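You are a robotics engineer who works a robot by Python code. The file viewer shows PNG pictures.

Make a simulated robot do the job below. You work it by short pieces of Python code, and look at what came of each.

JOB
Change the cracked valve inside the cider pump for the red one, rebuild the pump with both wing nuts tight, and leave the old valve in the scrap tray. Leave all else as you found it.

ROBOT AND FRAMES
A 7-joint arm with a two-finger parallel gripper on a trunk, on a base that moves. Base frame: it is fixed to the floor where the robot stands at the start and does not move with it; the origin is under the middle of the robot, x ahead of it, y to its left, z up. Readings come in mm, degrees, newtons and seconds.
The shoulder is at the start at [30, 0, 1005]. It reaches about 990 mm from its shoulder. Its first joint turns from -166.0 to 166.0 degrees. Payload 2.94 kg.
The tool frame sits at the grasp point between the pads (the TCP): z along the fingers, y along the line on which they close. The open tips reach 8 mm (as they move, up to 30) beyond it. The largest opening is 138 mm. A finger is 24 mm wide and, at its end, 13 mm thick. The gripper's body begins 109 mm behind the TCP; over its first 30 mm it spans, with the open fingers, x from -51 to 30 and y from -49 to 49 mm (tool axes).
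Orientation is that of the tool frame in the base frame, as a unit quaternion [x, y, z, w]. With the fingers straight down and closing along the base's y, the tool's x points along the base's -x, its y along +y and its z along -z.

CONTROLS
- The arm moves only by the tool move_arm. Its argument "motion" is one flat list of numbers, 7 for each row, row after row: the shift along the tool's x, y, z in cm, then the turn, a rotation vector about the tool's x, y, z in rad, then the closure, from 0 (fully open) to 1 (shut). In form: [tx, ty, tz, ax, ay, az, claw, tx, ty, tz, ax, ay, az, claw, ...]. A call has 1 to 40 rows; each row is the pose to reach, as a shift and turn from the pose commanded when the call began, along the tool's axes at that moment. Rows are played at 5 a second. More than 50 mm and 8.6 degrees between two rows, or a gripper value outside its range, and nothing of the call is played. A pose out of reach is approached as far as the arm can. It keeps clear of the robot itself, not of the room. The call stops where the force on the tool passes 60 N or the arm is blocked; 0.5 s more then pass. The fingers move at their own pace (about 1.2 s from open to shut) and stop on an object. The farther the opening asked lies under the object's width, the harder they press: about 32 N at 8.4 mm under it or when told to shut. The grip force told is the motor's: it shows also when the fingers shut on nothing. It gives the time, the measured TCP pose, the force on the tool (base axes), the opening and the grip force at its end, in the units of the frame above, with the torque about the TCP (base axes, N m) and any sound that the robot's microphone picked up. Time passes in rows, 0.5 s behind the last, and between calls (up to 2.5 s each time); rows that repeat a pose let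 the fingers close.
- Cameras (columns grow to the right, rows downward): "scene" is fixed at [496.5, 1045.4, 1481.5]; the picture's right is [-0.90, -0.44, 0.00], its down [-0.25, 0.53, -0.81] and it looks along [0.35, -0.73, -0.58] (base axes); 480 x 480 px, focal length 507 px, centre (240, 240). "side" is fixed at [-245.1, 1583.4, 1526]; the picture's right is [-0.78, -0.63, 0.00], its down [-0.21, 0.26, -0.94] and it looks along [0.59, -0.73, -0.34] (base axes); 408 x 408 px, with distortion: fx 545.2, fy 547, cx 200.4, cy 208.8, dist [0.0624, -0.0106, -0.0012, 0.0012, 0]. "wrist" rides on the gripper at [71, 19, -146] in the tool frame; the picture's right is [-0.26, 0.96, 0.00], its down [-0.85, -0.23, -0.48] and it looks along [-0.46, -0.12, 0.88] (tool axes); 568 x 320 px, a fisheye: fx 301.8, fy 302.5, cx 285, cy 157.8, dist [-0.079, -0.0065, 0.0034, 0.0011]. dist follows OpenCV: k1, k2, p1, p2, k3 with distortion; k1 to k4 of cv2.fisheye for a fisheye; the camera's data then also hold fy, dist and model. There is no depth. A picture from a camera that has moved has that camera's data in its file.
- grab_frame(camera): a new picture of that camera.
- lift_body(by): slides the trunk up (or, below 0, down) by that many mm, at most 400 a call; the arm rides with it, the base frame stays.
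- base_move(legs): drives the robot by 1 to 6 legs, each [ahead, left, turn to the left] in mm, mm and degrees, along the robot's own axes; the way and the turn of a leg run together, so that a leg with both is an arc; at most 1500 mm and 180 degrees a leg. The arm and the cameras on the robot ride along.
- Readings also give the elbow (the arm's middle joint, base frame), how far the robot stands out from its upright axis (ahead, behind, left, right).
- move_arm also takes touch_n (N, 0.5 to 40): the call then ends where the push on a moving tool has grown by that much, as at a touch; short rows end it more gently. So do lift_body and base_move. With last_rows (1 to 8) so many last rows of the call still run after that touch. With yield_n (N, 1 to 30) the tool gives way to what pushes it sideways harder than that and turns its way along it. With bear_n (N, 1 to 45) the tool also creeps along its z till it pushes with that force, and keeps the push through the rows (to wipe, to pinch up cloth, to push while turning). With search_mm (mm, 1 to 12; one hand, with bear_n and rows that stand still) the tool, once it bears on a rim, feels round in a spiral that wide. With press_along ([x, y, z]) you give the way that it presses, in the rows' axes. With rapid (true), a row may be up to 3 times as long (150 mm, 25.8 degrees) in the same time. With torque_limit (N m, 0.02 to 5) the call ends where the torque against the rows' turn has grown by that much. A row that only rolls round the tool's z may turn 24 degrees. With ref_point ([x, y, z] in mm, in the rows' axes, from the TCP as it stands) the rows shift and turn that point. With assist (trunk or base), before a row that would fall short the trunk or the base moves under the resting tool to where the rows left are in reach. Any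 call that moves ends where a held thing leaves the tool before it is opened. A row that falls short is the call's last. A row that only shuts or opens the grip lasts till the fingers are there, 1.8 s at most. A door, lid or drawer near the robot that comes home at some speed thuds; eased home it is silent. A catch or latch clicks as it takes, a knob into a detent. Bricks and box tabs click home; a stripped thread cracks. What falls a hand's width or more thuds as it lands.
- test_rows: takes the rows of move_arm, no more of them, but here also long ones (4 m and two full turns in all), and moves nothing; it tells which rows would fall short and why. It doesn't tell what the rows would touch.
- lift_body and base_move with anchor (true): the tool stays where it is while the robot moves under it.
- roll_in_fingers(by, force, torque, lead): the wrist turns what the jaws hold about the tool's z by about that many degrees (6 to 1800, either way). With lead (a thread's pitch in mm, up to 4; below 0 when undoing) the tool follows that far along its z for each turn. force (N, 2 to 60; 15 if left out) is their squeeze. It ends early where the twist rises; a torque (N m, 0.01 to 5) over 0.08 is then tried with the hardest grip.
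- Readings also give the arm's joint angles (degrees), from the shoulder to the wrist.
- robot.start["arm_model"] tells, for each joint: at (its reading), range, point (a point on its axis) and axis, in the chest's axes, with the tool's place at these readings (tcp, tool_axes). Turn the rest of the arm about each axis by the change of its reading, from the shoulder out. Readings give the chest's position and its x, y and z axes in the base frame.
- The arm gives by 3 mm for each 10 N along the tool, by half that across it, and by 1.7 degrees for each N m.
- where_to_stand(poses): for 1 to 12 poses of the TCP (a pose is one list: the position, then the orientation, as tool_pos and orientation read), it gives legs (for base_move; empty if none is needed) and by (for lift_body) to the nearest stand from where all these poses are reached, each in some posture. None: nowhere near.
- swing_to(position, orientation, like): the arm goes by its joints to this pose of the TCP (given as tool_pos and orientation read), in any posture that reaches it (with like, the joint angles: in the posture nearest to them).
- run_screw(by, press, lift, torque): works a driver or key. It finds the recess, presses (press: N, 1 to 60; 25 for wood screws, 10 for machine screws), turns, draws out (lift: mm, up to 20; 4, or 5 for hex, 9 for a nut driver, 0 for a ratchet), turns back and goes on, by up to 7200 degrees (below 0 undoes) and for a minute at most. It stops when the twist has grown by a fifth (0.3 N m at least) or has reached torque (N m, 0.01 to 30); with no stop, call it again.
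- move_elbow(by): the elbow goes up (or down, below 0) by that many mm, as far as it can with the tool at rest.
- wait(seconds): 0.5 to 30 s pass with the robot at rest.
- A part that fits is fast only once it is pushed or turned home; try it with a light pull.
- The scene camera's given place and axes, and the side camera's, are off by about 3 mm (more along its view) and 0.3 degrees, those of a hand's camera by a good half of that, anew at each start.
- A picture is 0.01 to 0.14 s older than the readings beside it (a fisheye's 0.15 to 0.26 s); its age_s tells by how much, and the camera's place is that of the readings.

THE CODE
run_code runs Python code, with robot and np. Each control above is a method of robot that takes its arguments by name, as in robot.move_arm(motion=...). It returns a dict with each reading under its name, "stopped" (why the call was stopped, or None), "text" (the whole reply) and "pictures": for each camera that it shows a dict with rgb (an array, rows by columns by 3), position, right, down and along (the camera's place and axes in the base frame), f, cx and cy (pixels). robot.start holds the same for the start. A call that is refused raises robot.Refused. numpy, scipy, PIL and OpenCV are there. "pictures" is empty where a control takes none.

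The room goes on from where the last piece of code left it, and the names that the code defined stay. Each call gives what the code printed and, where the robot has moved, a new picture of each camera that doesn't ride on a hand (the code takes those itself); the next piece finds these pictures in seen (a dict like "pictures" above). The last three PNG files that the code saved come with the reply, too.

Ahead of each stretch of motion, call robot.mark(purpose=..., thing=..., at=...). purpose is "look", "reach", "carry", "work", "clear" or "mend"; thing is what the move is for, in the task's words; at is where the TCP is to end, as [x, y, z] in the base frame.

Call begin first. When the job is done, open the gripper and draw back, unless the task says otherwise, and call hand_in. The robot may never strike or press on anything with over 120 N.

Request:
begin()

```text
The code runs in /workdir/runs/start0.
time_s: 0.0
tool_pos: [409.5, 137.7, 1034.1]
orientation: [0.0, 1.0, 0.0, 0.0]
contact_force: [-0.1, -0.3, 0.0]
torque: [0.02, -0.01, 0.0]
gripper_width: 138.1
grasp_force: 0.1
joint angles: [-17.6, 3.6, 2.3, 101.1, -0.1, 75.3, 20.0]
elbow: [85.1, 19.2, 1364.0]
trunk travel left (down, up): [-225.0, 229.0]
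robot x, y, heading: [0.3, 0.9, 0.1]
stands out: [461.0, 283.0, 283.0, 283.0]
chest position: [1.3, 0.9, 1004.4]
chest axes: [[1.0, 0.0, 0.0], [0.0, 1.0, 0.0], [0.0, 0.0, 1.0]]
at 0 s; pictures: scene, side
```

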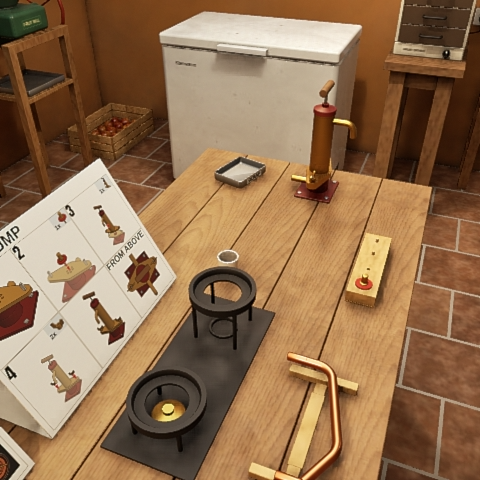

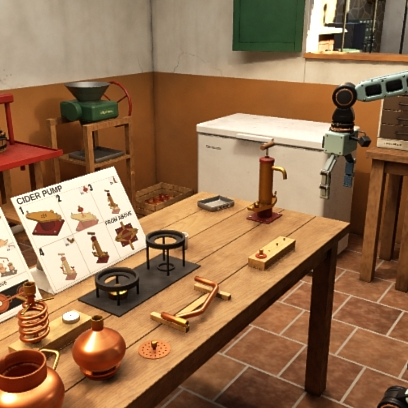

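```python
from PIL import Image
import cv2
print(robot.start.keys())
for k,v in robot.start.items():
    if k!='pictures': print(k, v)
P=robot.start['pictures']
for k,v in P.items():
    print(k,{a:b for a,b in v.items() if a!='rgb'})
def up(rgb,box,s,name):
    im=Image.fromarray(np.asarray(rgb).astype(np.uint8)).crop(box)
    im=im.resize((int(im.width*s),int(im.height*s)),Image.BICUBIC); im.save(name)
up(P['side']['rgb'],(0,150,170,310),6,'a.png')
up(P['scene']['rgb'],(200,60,420,320),4,'b.png')
w=robot.grab_frame(camera='wrist')
print(w.keys())
print(w['pictures'].keys())
up(w['pictures']['wrist']['rgb'],(0,0,568,320),2,'c.png')
```

```text
dict_keys(['stopped', 'text', 'time_s', 'tool_pos', 'orientation', 'contact_force', 'torque', 'gripper_width', 'grasp_force', 'joint angles', 'elbow', 'trunk travel left (down, up)', 'robot x, y, heading', 'stands out', 'chest position', 'chest axes', 'pictures', 'arm_model'])
stopped None
text time_s: 0.0
tool_pos: [409.5, 137.7, 1034.1]
orientation: [0.0, 1.0, 0.0, 0.0]
contact_force: [-0.1, -0.3, 0.0]
torque: [0.02, -0.01, 0.0]
gripper_width: 138.1
grasp_force: 0.1
joint angles: [-17.6, 3.6, 2.3, 101.1, -0.1, 75.3, 20.0]
elbow: [85.1, 19.2, 1364.0]
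trunk travel left (down, up): [-225.0, 229.0]
robot x, y, heading: [0.3, 0.9, 0.1]
stands out: [461.0, 283.0, 283.0, 283.0]
chest position: [1.3, 0.9, 1004.4]
chest axes: [[1.0, 0.0, 0.0], [0.0, 1.0, 0.0], [0.0, 0.0, 1.0]]
time_s 0.0
tool_pos [409.5, 137.7, 1034.1]
orientation [0.0, 1.0, 0.0, 0.0]
contact_force [-0.1, -0.3, 0.0]
torque [0.02, -0.01, 0.0]
gripper_width 138.1
grasp_force 0.1
joint angles [-17.6, 3.6, 2.3, 101.1, -0.1, 75.3, 20.0]
elbow [85.1, 19.2, 1364.0]
trunk travel left (down, up) [-225.0, 229.0]
robot x, y, heading [0.3, 0.9, 0.1]
stands out [461.0, 283.0, 283.0, 283.0]
chest position [1.3, 0.9, 1004.4]
chest axes [[1.0, 0.0, 0.0], [0.0, 1.0, 0.0], [0.0, 0.0, 1.0]]
arm_model {'at': [-17.6, 3.64, 2.34, 101.07, -0.15, 75.29, 19.98], 'range': [[-164.0, 164.0], [-84.0, 118.0], [-147.0, 147.0], [2.0, 147.0], [-164.0, 164.0], [-115.0, 115.0], [-172.0, 172.0]], 'point': [[30.0, 0.0, -140.0], [30.0, 0.0, 0.0], [36.5, 2.1, 107.8], [83.9, 18.5, 357.1], [193.9, 58.4, 361.8], [410.2, 137.1, 301.3], [410.2, 137.1, 231.3]], 'axis': [[0.0, 0.0, -1.0], [-0.3023, 0.9532, 0.0], [0.0605, 0.0192, 0.998], [-0.3409, 0.9401, 0.0026], [0.9091, 0.3304, -0.2539], [-0.3415, 0.9399, 0.0001], [0.0, 0.0002, -1.0]], 'slides': [False, False, False, False, False, False, False], 'tcp': [410.2, 137.1, 29.3], 'tool_axes': [[-1.0, 0.0001, 0.0], [0.0001, 1.0, 0.0002], [0.0, 0.0002, -1.0]]}
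scene {'position': array([ 496.5, 1045.4, 1481.5]), 'right': array([-0.9002, -0.4354,  0.    ]), 'down': array([-0.2541,  0.5254, -0.812 ]), 'along': array([ 0.3536, -0.731 , -0.5837]), 'f': 507.3, 'cx': 240.0, 'cy': 240.0, 'age_s': 0.031}
wrist {'position': array([ 339.4,  156.3, 1179.5]), 'right': array([2.611e-01, 9.653e-01, 9.000e-04]), 'down': array([ 0.8485, -0.23  ,  0.4766]), 'along': array([ 0.4603, -0.1237, -0.8791]), 'f': 301.8, 'cx': 285.0, 'cy': 157.8, 'fy': 302.5, 'dist': array([-0.079 , -0.0065,  0.0034,  0.0011]), 'model': 'fisheye', 'age_s': 0.172}
side {'position': array([-245.1, 1583.4, 1526. ]), 'right': array([-0.7785, -0.6277,  0.    ]), 'down': array([-0.2105,  0.2611, -0.9421]), 'along': array([ 0.5914, -0.7334, -0.3354]), 'f': 545.2, 'cx': 200.4, 'cy': 208.8, 'fy': 547.0, 'dist': array([ 0.0624, -0.0106, -0.0012,  0.0012,  0.    ]), 'model': 'radial', 'age_s': 0.045}
dict_keys(['stopped', 'text', 'taken', 'pictures'])
dict_keys(['wrist'])
at 0 s; pictures: a.png, b.png, c.png
```

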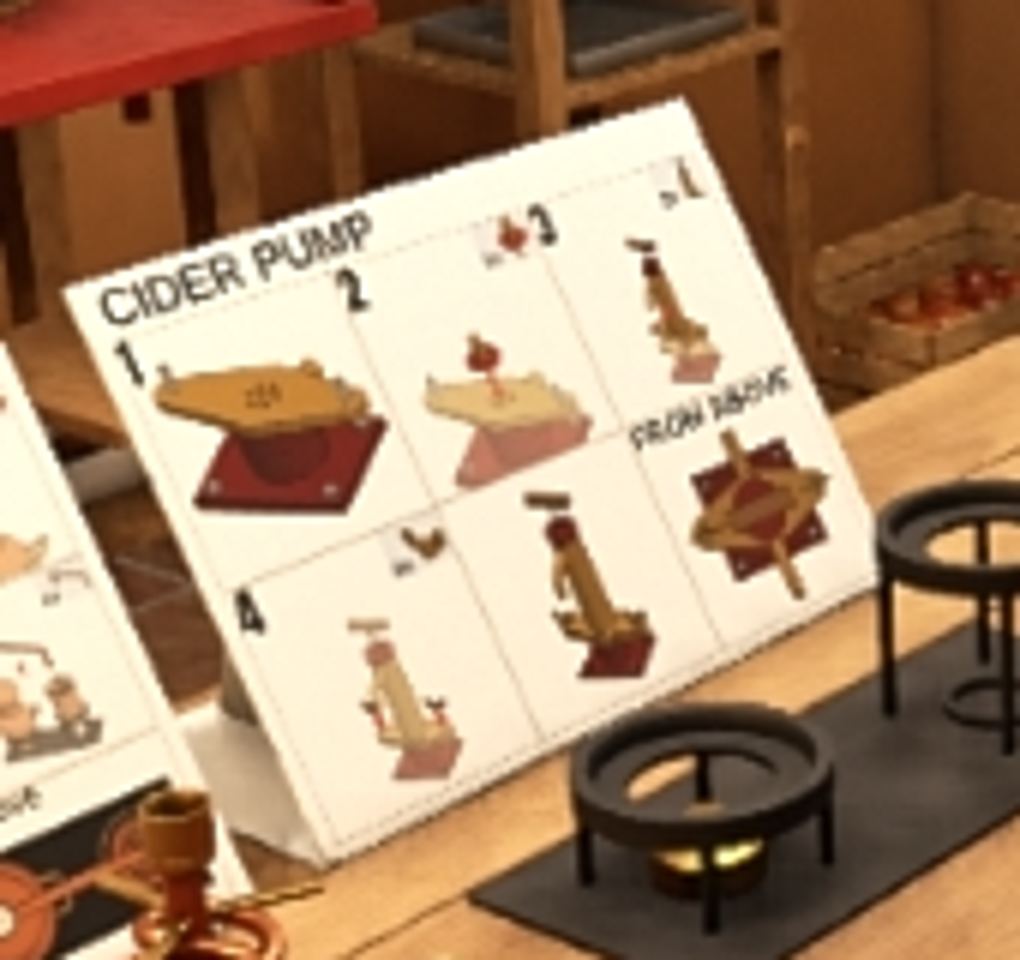

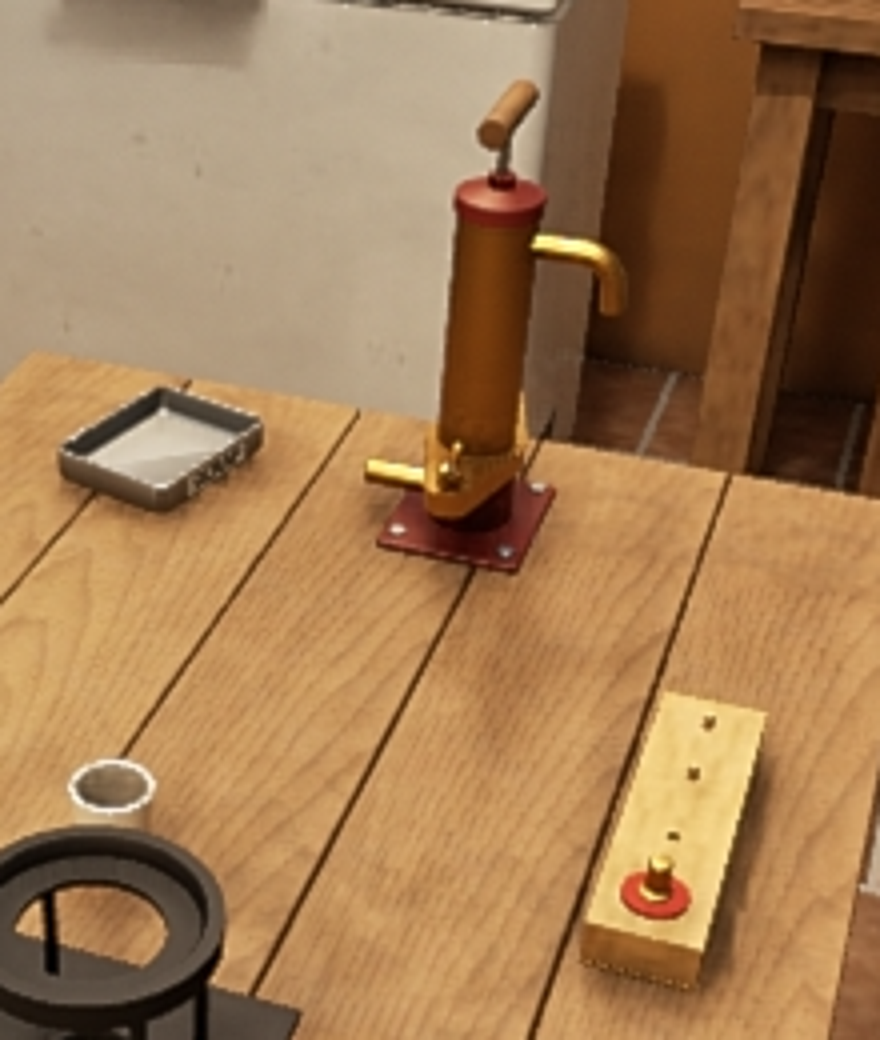

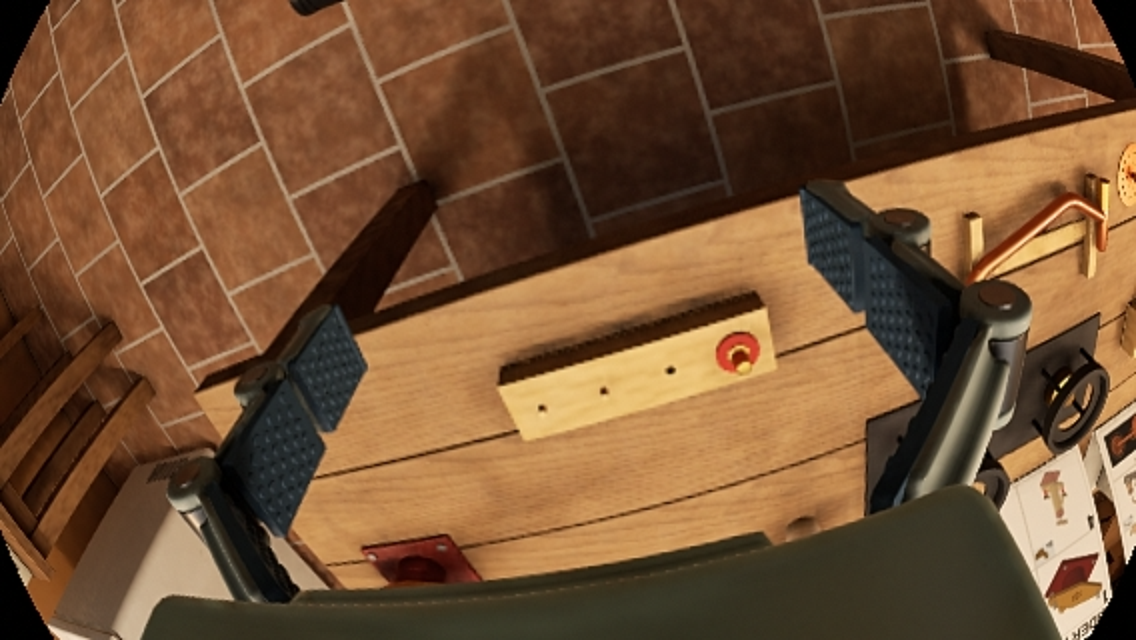

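```python
from scipy.spatial.transform import Rotation as R
def ray(c,u,v):
    f=c['f']; fy=c.get('fy',f)
    K=np.array([[f,0,c['cx']],[0,fy,c['cy']],[0,0,1.]])
    p=np.array([[[u,v]]],float)
    m=c.get('model')
    if m=='fisheye': x,y=cv2.fisheye.undistortPoints(p,K,np.array(c['dist'],float))[0,0]
    elif m=='radial': x,y=cv2.undistortPoints(p,K,np.array(c['dist'],float))[0,0]
    else: x,y=(u-c['cx'])/f,(v-c['cy'])/fy
    d=x*np.array(c['right'])+y*np.array(c['down'])+np.array(c['along'])
    return np.array(c['position'],float),d/np.linalg.norm(d)
def proj(c,X):
    X=np.atleast_2d(np.array(X,float))
    f=c['f']; fy=c.get('fy',f)
    K=np.array([[f,0,c['cx']],[0,fy,c['cy']],[0,0,1.]])
    M=np.array([c['right'],c['down'],c['along']],float)
    Y=(X-np.array(c['position']))@M.T
    m=c.get('model')
    if m=='fisheye': p=cv2.fisheye.projectPoints(Y.reshape(-1,1,3),np.zeros(3),np.zeros(3),K,np.array(c['dist'],float))[0]
    elif m=='radial': p=cv2.projectPoints(Y,np.zeros(3),np.zeros(3),K,np.array(c['dist'],float))[0]
    else: p=cv2.projectPoints(Y,np.zeros(3),np.zeros(3),K,np.zeros(5))[0]
    return p.reshape(-1,2)
def tri(*obs):
    A=np.zeros((3,3));b=np.zeros(3);rs=[]
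    for c,u,v in obs:
        o,d=ray(c,u,v); M=np.eye(3)-np.outer(d,d); A+=M;b+=M@o; rs.append((o,M))
    X=np.linalg.solve(A,b)
    return X.round(1),[round(float(np.linalg.norm(M@(X-o))),1) for o,M in rs]
def onz(c,u,v,z):
    o,d=ray(c,u,v); return (o+d*(z-o[2])/d[2]).round(1)
from PIL import ImageDraw
def zoom(c,box,s,name,pts=None,grid=10):
    rgb=c['rgb'] if isinstance(c,dict) else c
    im=Image.fromarray(np.asarray(rgb).astype(np.uint8)).crop(box)
    im=im.resize((int(im.width*s),int(im.height*s)),Image.BICUBIC)
    d=ImageDraw.Draw(im)
    if grid:
        for u in range(-(-box[0]//grid)*grid,box[2],grid):
            x=(u-box[0]+0.5)*s; d.line([x,0,x,6],fill=(0,255,255)); d.text((x+1,6),str(u),fill=(0,255,255))
        for v in range(-(-box[1]//grid)*grid,box[3],grid):
            y=(v-box[1]+0.5)*s; d.line([0,y,6,y],fill=(0,255,255)); d.text((7,y-4),str(v),fill=(0,255,255))
    if pts is not None:
        for u,v in pts:
            x=(u-box[0]+0.5)*s;y=(v-box[1]+0.5)*s
            d.ellipse([x-2,y-2,x+2,y+2],fill=(0,255,0))
    if name: im.save(name)
    return im
def avg(cam,n=6):
    fs=[robot.grab_frame(camera=cam)['pictures'][cam] for i in range(n)]
    c=dict(fs[-1]); c['rgb']=np.mean([f['rgb'].astype(float) for f in fs],0).round().astype(np.uint8); return c
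S0=avg('scene');D0=avg('side');W0=avg('wrist')
zoom(S0,(280,70,370,210),8,'a.png')
zoom(D0,(230,130,310,280),8,'b.png')
zoom(S0,(0,150,180,440),4,'c.png')
```

```text
at 0 s; pictures: a.png, b.png, c.png
```

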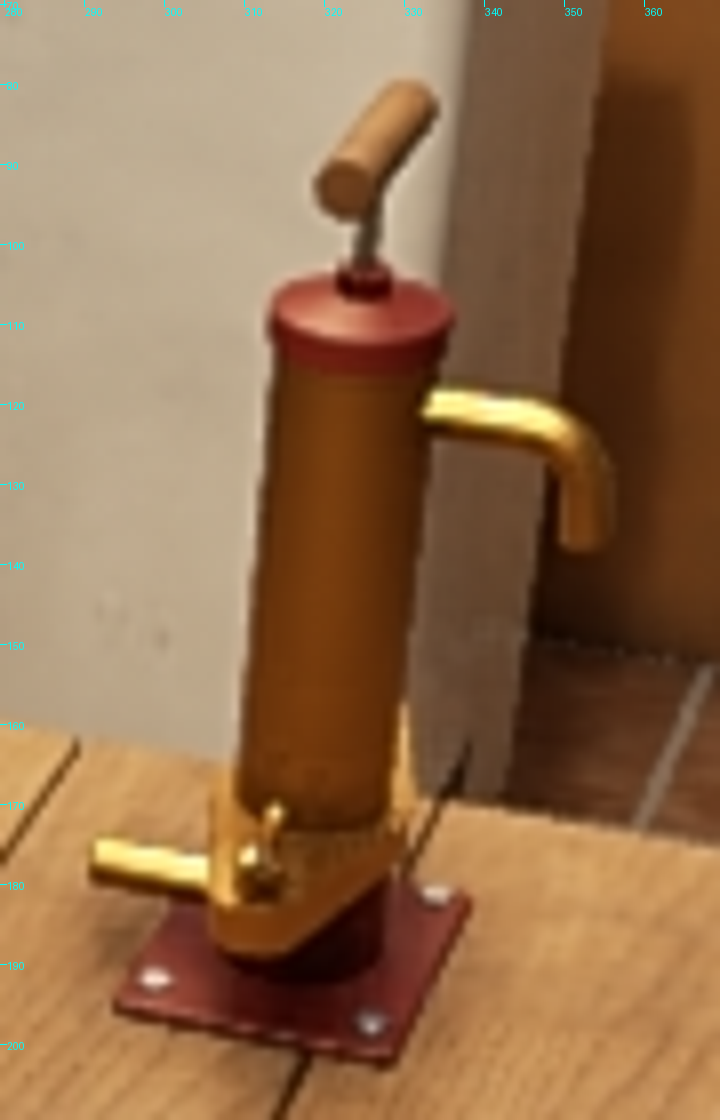

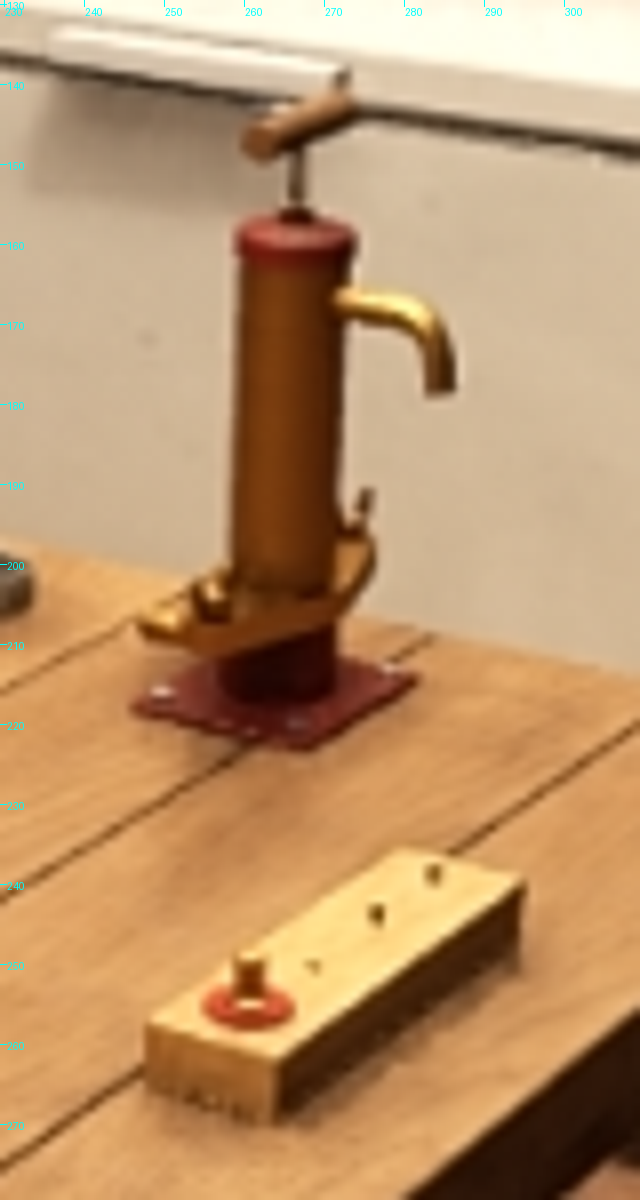

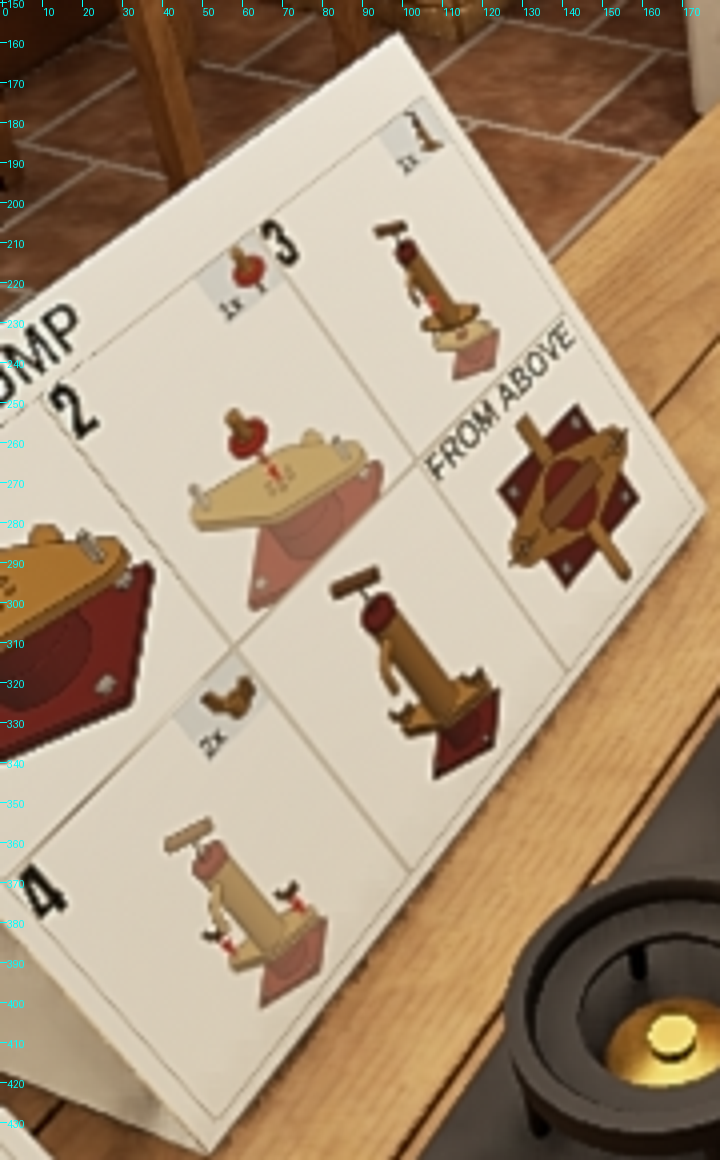

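```python
def s(x,y): return (S0,280+x/8-.5,70+y/8-.5)
def d(x,y): return (D0,230+x/8-.5,130+y/8-.5)
for n,a,b in [('handle near',s(343,188),d(258,147)),('handle far',s(412,103),d(340,102)),('boss',s(364,272),d(296,213)),('spout end',s(585,547),d(440,390)),('sc1',s(155,977),d(162,692)),('sc2',s(371,1022),d(297,723)),('sc3',s(434,895),d(392,670)),('nut',s(260,865),d(210,592)),('corner',s(395,1060),d(308,745)),('inlet',s(97,860),d(145,620)),('farwing',s(404,712),d(366,495))]:
    print(n,tri(a,b))
zoom(S0,(335,220,405,315),10,'a.png')
zoom(W0,(240,135,400,230),7,'b.png')
zoom(S0,(205,145,275,195),12,'c.png')
```

```text
handle near (array([ 845.4, -138.8, 1049. ]), [0.0, 0.0])
handle far (array([ 845.7, -209.7, 1055.9]), [2.1, 2.1])
boss (array([ 847.4, -178.3, 1008.9]), [0.1, 0.1])
spout end (array([ 764. , -177.6,  933.6]), [2.5, 2.5])
sc1 (array([ 880.7, -124.8,  770. ]), [0.8, 0.8])
sc2 (array([ 803.4, -126.9,  771.2]), [1.1, 1.1])
sc3 (array([ 812.6, -230.4,  766.6]), [1.5, 1.5])
nut (array([838.7, -99. , 837.6]), [1.8, 1.8])
corner (array([ 790.8, -116.7,  765.4]), [1.5, 1.5])
inlet (array([ 917.7, -162.7,  788.9]), [1.3, 1.3])
farwing (array([ 819.8, -200.5,  858.6]), [9.2, 9.2])
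at 0 s; pictures: a.png, b.png, c.png
```

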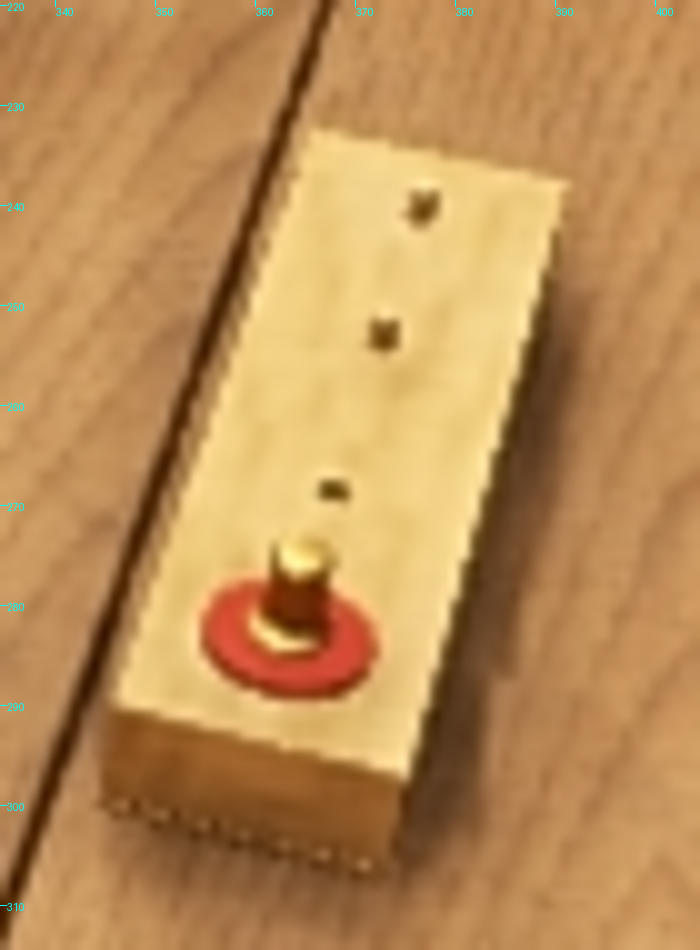

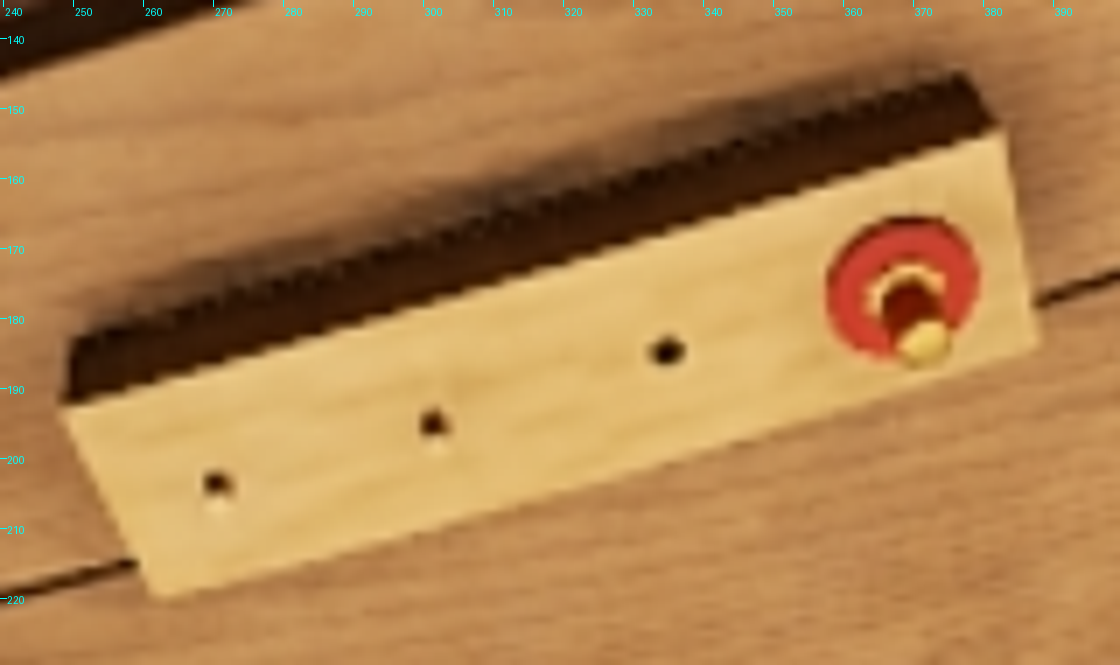

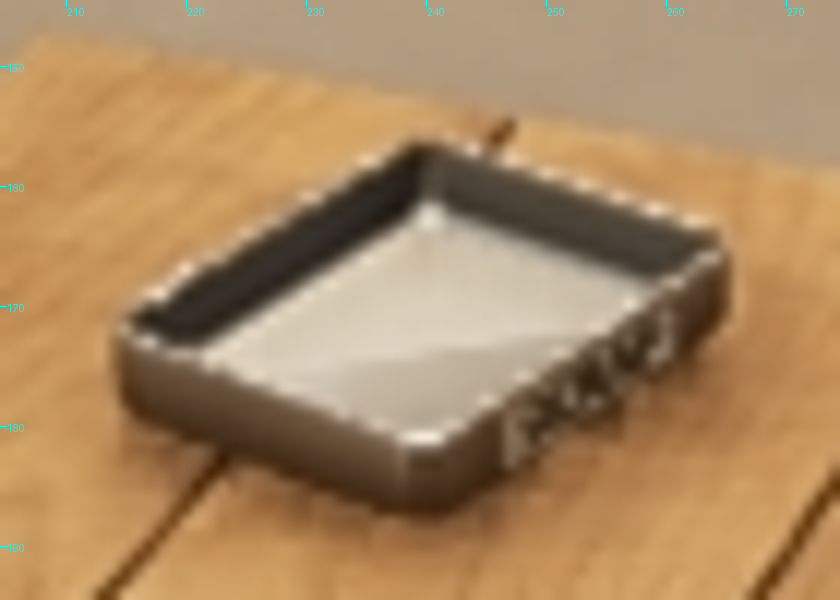

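```python
def s(x,y): return (S0,335+x/10-.5,220+y/10-.5)
def w(x,y): return (W0,240+x/7-.5,135+y/7-.5)
for n,*o in [('hole',s(333,490),w(667,351),d(314,966)),('knobtop',s(303,553),w(926,343),d(250,958)),('disc',s(289,637),w(902,287),d(249,1005)),
  ('peg1',s(421,208),w(217,484),d(433,874)),('peg2',s(383,336),w(433,424),d(376,914)),
  ('c1',s(113,707),w(1041,344),d(147,1025)),('c2',s(411,776),w(1002,131),d(277,1060)),('c3',s(568,181),w(62,408),d(525,882)),('c4',s(311,128),w(157,600),d(403,849)),('c2b',s(392,872),w(965,72),d(275,1122))]:
    print(n,tri(*o),tri(*o[:2]))
for x,y in [(120,325),(422,140),(725,235),(425,440)]:
    print(onz(S0,205+x/12-.5,145+y/12-.5,780))
print(onz(S0,205+425/12-.5,145+515/12-.5,760))
print('table',onz(S0,208,148,760),onz(S0,432,186,760),onz(S0,381,470,760))
print('cup',onz(S0,228,257,800))
zoom(D0,(185,180,250,225),12,'a.png')
zoom(W0,(160,240,280,310),8,'b.png')
```

```text
hole (array([613.7, 162.5, 794.4]), [5.7, 6.0, 2.0]) (array([614.8, 162.6, 792.2]), [5.6, 5.6])
knobtop (array([610.1, 217.3, 818.6]), [5.4, 5.4, 1.4]) (array([610.9, 217.6, 817.5]), [5.3, 5.3])
disc (array([609.6, 217.4, 797.4]), [5.3, 5.7, 2.0]) (array([610.5, 217.6, 795.3]), [5.3, 5.3])
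peg1 (array([620.8,  56. , 797.8]), [5.7, 6.7, 2.6]) (array([622.1,  55.2, 794.4]), [5.9, 5.9])
peg2 (array([617.1, 107.9, 797.7]), [5.4, 6.4, 2.4]) (array([618.1, 107.4, 794.8]), [5.7, 5.7])
c1 (array([637.2, 249.6, 792.9]), [5.2, 5.0, 1.7]) (array([638.2, 250.1, 791.5]), [5.0, 5.0])
c2 (array([577.8, 245.3, 793.9]), [4.8, 5.0, 0.9]) (array([578.2, 245.5, 793.1]), [4.9, 4.9])
c3 (array([593. ,  26.8, 793.7]), [6.2, 6.0, 1.7]) (array([594. ,  26.7, 792.5]), [6.0, 6.0])
c4 (array([652.5,  30.3, 793.8]), [6.0, 5.8, 2.8]) (array([654.3,  30. , 791.5]), [5.6, 5.6])
c2b (array([577.4, 244.6, 766.9]), [5.2, 5.6, 0.8]) (array([577.6, 244.5, 765.9]), [5.4, 5.4])
[1137.2 -108.5  780. ]
[1114.8 -230.4  780. ]
[1023.8 -215.9  780. ]
[1045.7  -89.3  780. ]
[1045.5  -89.   760. ]
table [1251.1 -275.2  760. ] [ 554.5 -335.5  760. ] [487.5 580.1 760. ]
cup [905.2 261.1 800. ]
at 0 s; pictures: a.png, b.png
```

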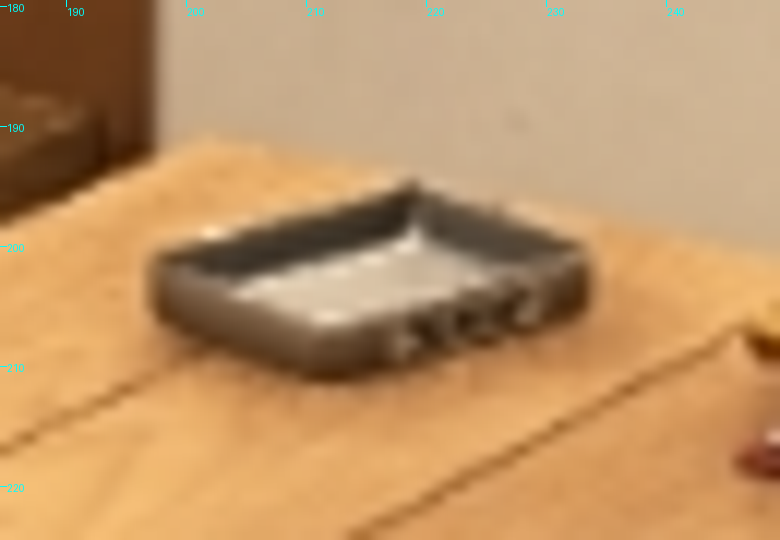

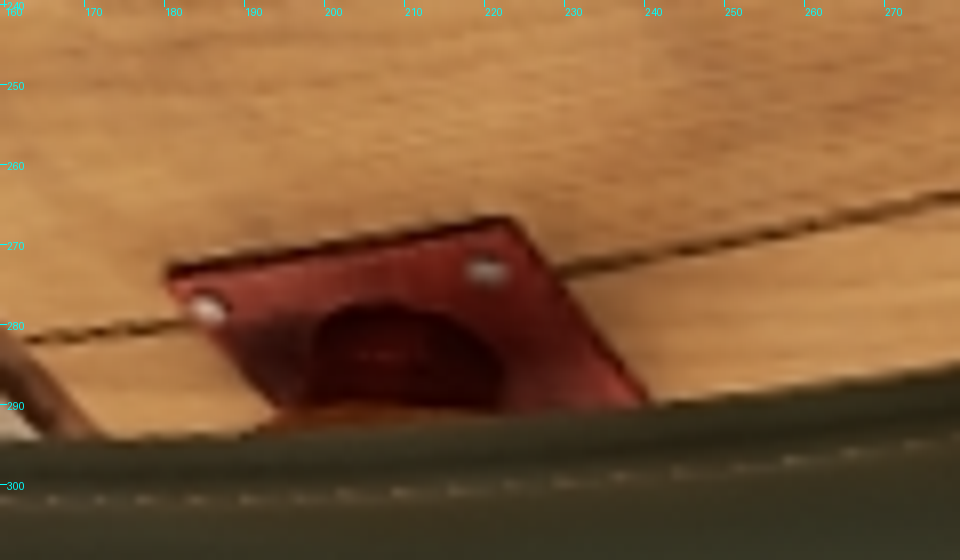

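```python
T0=np.array(robot.start['tool_pos']);
pts=[T0+[0,0,k] for k in (0,50,109,139,200,272)]+[T0+[0,y,0] for y in(-69,69)]+[T0+[-71,19,146]]
zoom(D0,(300,70,408,215),7,'a.png',pts=proj(D0,pts))
zoom(D0,(200,100,408,408),3.5,'b.png',grid=20)
print('leg foot',onz(D0,316,397,0),onz(D0,306,390,0),onz(D0,326,390,0))
print('freezer',onz(S0,175,180,0), tri((S0,160,33),(D0,197,124)))
print('table corner',tri((S0,432,186),(D0,350,223)),tri((S0,208,148),(D0,202,191)))
print('stand leg',onz(D0,366,281,0))
for k in range(2,8):
  pass
print(robot.where_to_stand(poses=[[842,-100,830,0,1,0,0],[850,-255,830,0,1,0,0],[612,217,810,0,1,0,0],[1070,-160,800,0,1,0,0]]))
```

```text
leg foot [ 582.7 -220.     0. ] [ 637.  -233.6    0. ] [ 570.9 -288.3    0. ]
freezer [ 2012.4 -1194.7     0. ] (array([ 2028.4, -1198. ,   838.3]), [2.6, 2.6])
table corner (array([ 555. , -341.3,  755.8]), [1.1, 1.1]) (array([1254.1, -284.3,  758. ]), [2.9, 2.9])
stand leg [  848.9 -1370.1     0. ]
{'stopped': None, 'text': 'legs: None\nby: None', 'legs': None, 'by': None, 'pictures': {}}
at 0 s; pictures: scene, side, a.png, b.png
```

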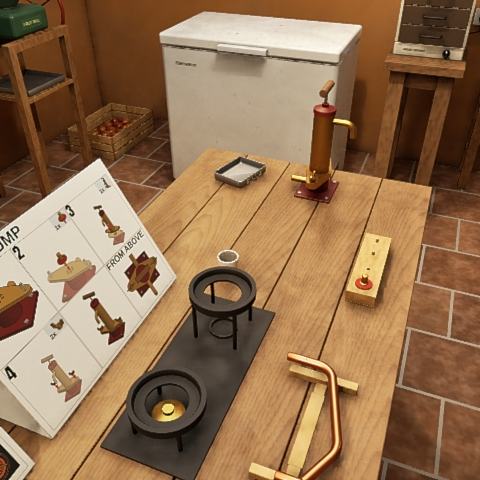

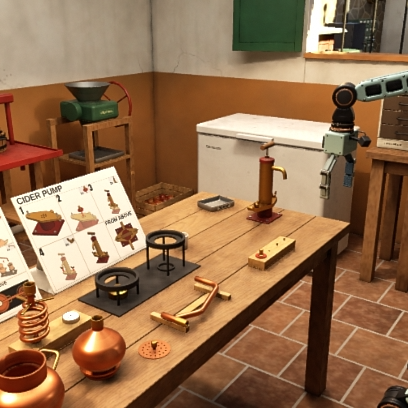

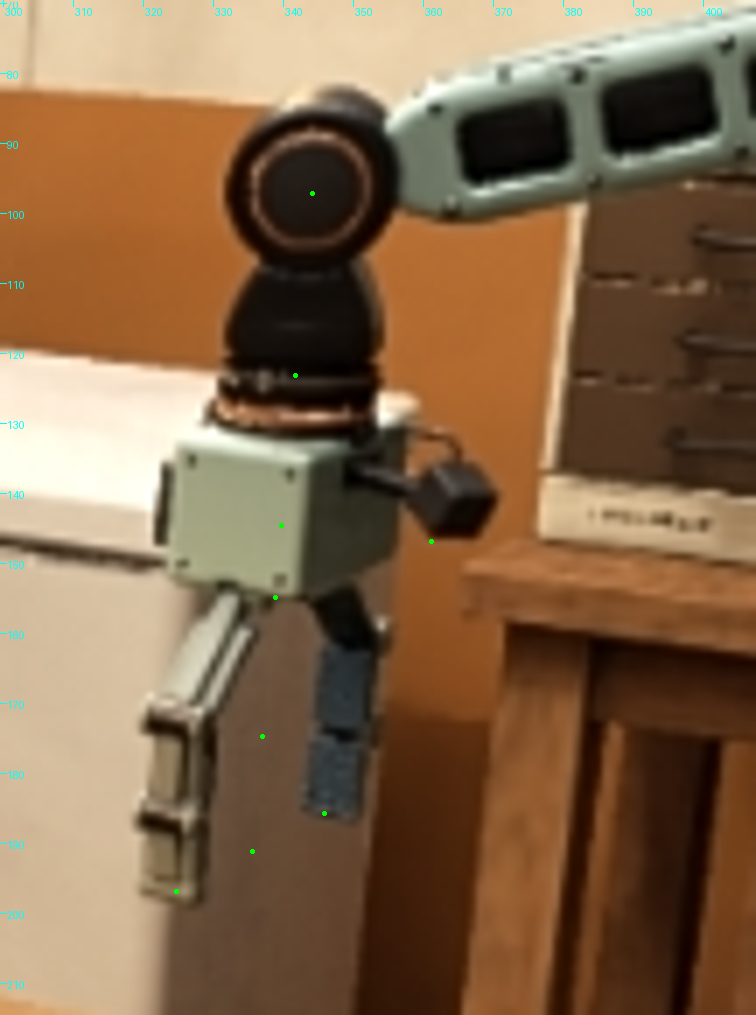

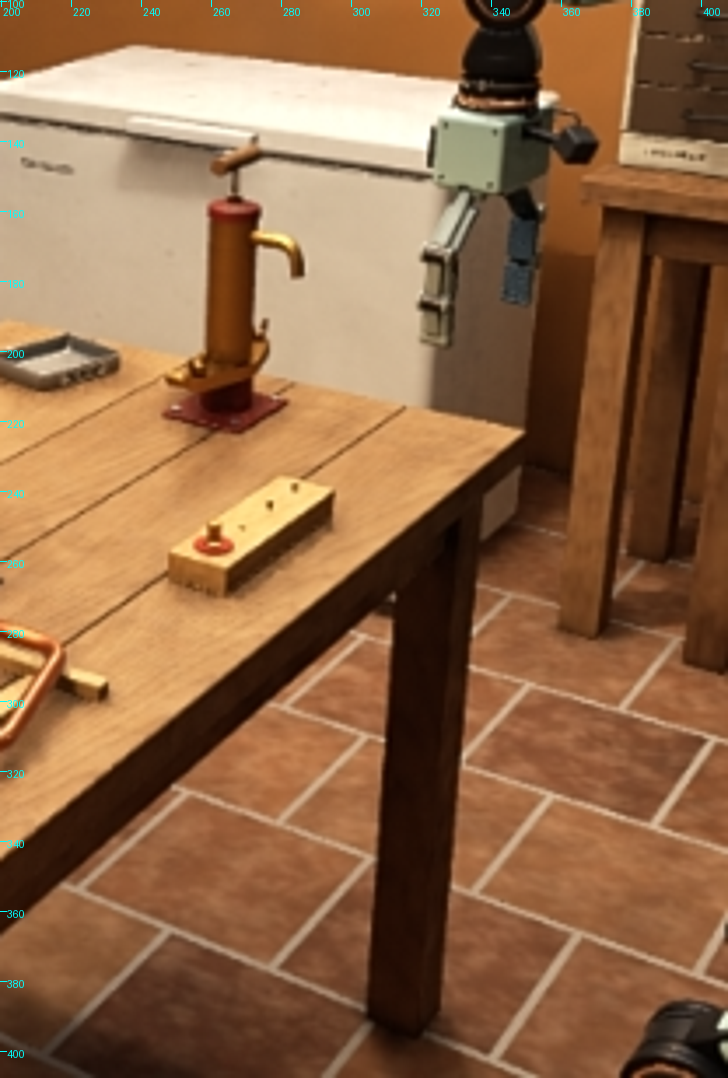

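```python
print(robot.where_to_stand(poses=[[842,-100,830,0,1,0,0],[850,-255,830,0,1,0,0],[612,217,810,0,1,0,0],[845,-177,1060,0,1,0,0]])['text'])
robot.mark(purpose='reach',thing='wing nut of the cider pump',at=[655,18,1034])
r=robot.base_move(legs=[[245,-120,0]])
print(r['text'])
W1=avg('wrist')
zoom(W1,(0,0,568,320),2,'a.png',grid=50)
```

```text
legs: [[300.0, -75.0, 0.0]]
by: 100.0
time_s: 2.0
tool_pos: [647.6, 17.2, 1034.4]
orientation: [0.002, 1.0, 0.0, 0.0]
contact_force: [0.2, -0.1, -0.1]
torque: [-0.01, 0.03, 0.01]
gripper_width: 138.1
grasp_force: 0.1
joint angles: [-17.6, 3.7, 2.3, 101.1, -0.1, 75.3, 20.0]
elbow: [319.1, -98.1, 1361.9]
trunk travel left (down, up): [-225.0, 229.0]
robot x, y, heading: [236.1, -122.3, -0.4]
stands out: [461.0, 283.0, 283.0, 283.0]
chest position: [238.5, -118.5, 1005.6]
chest axes: [[1.0, -0.0047, 0.0], [0.0047, 1.0, 0.0001], [0.0, -0.0001, 1.0]]
at 2 s; pictures: scene, side, a.png
```

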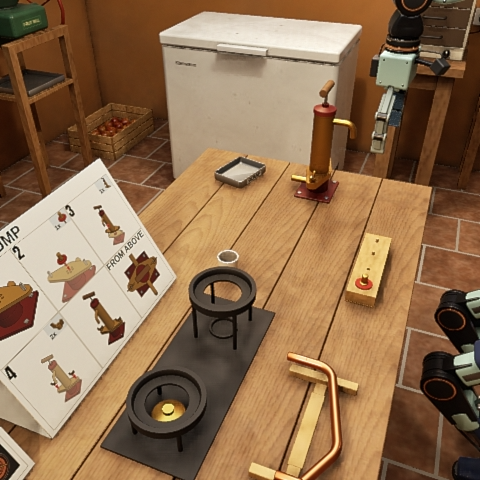

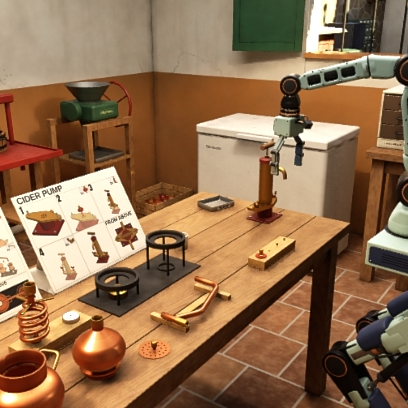

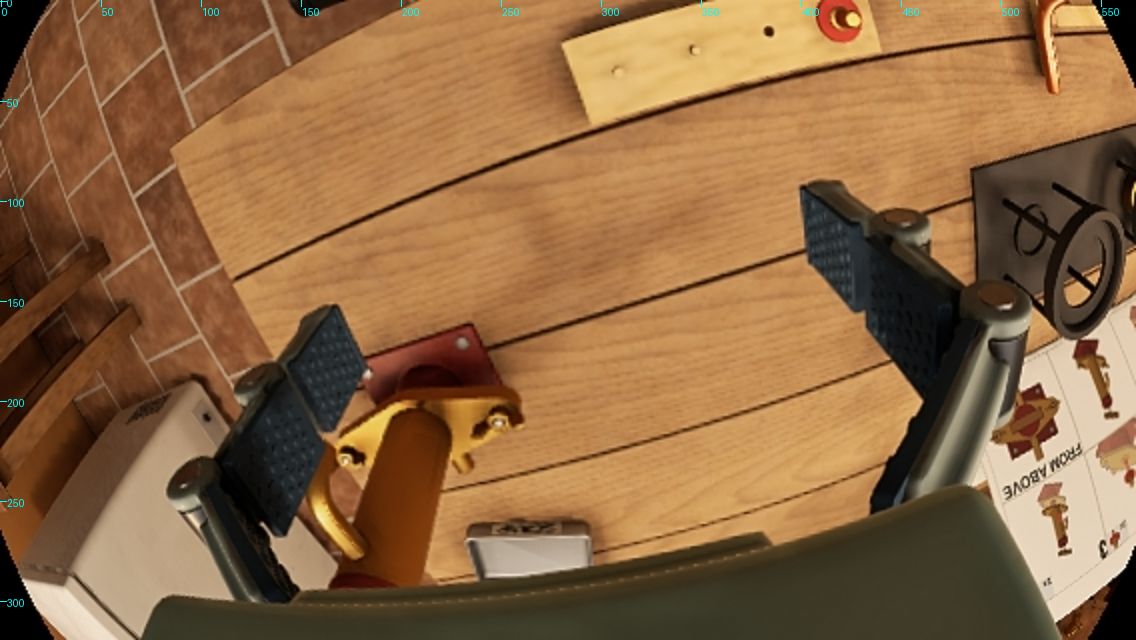

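```python
zoom(W1,(150,150,280,300),7,'a.png')
zoom(W1,(270,0,450,70),6,'b.png')
zoom(W1,(160,185,270,245),10,'c.png')
print({k:v for k,v in W1.items() if k!='rgb'})
```

```text
{'position': array([ 576.5,   36.7, 1179.8]), 'right': array([ 2.654e-01,  9.642e-01, -8.000e-04]), 'down': array([ 0.8481, -0.2331,  0.476 ]), 'along': array([ 0.4588, -0.127 , -0.8795]), 'f': 301.8, 'cx': 285.0, 'cy': 157.8, 'fy': 302.5, 'dist': array([-0.079 , -0.0065,  0.0034,  0.0011]), 'model': 'fisheye', 'age_s': 0.184}
at 2 s; pictures: a.png, b.png, c.png
```

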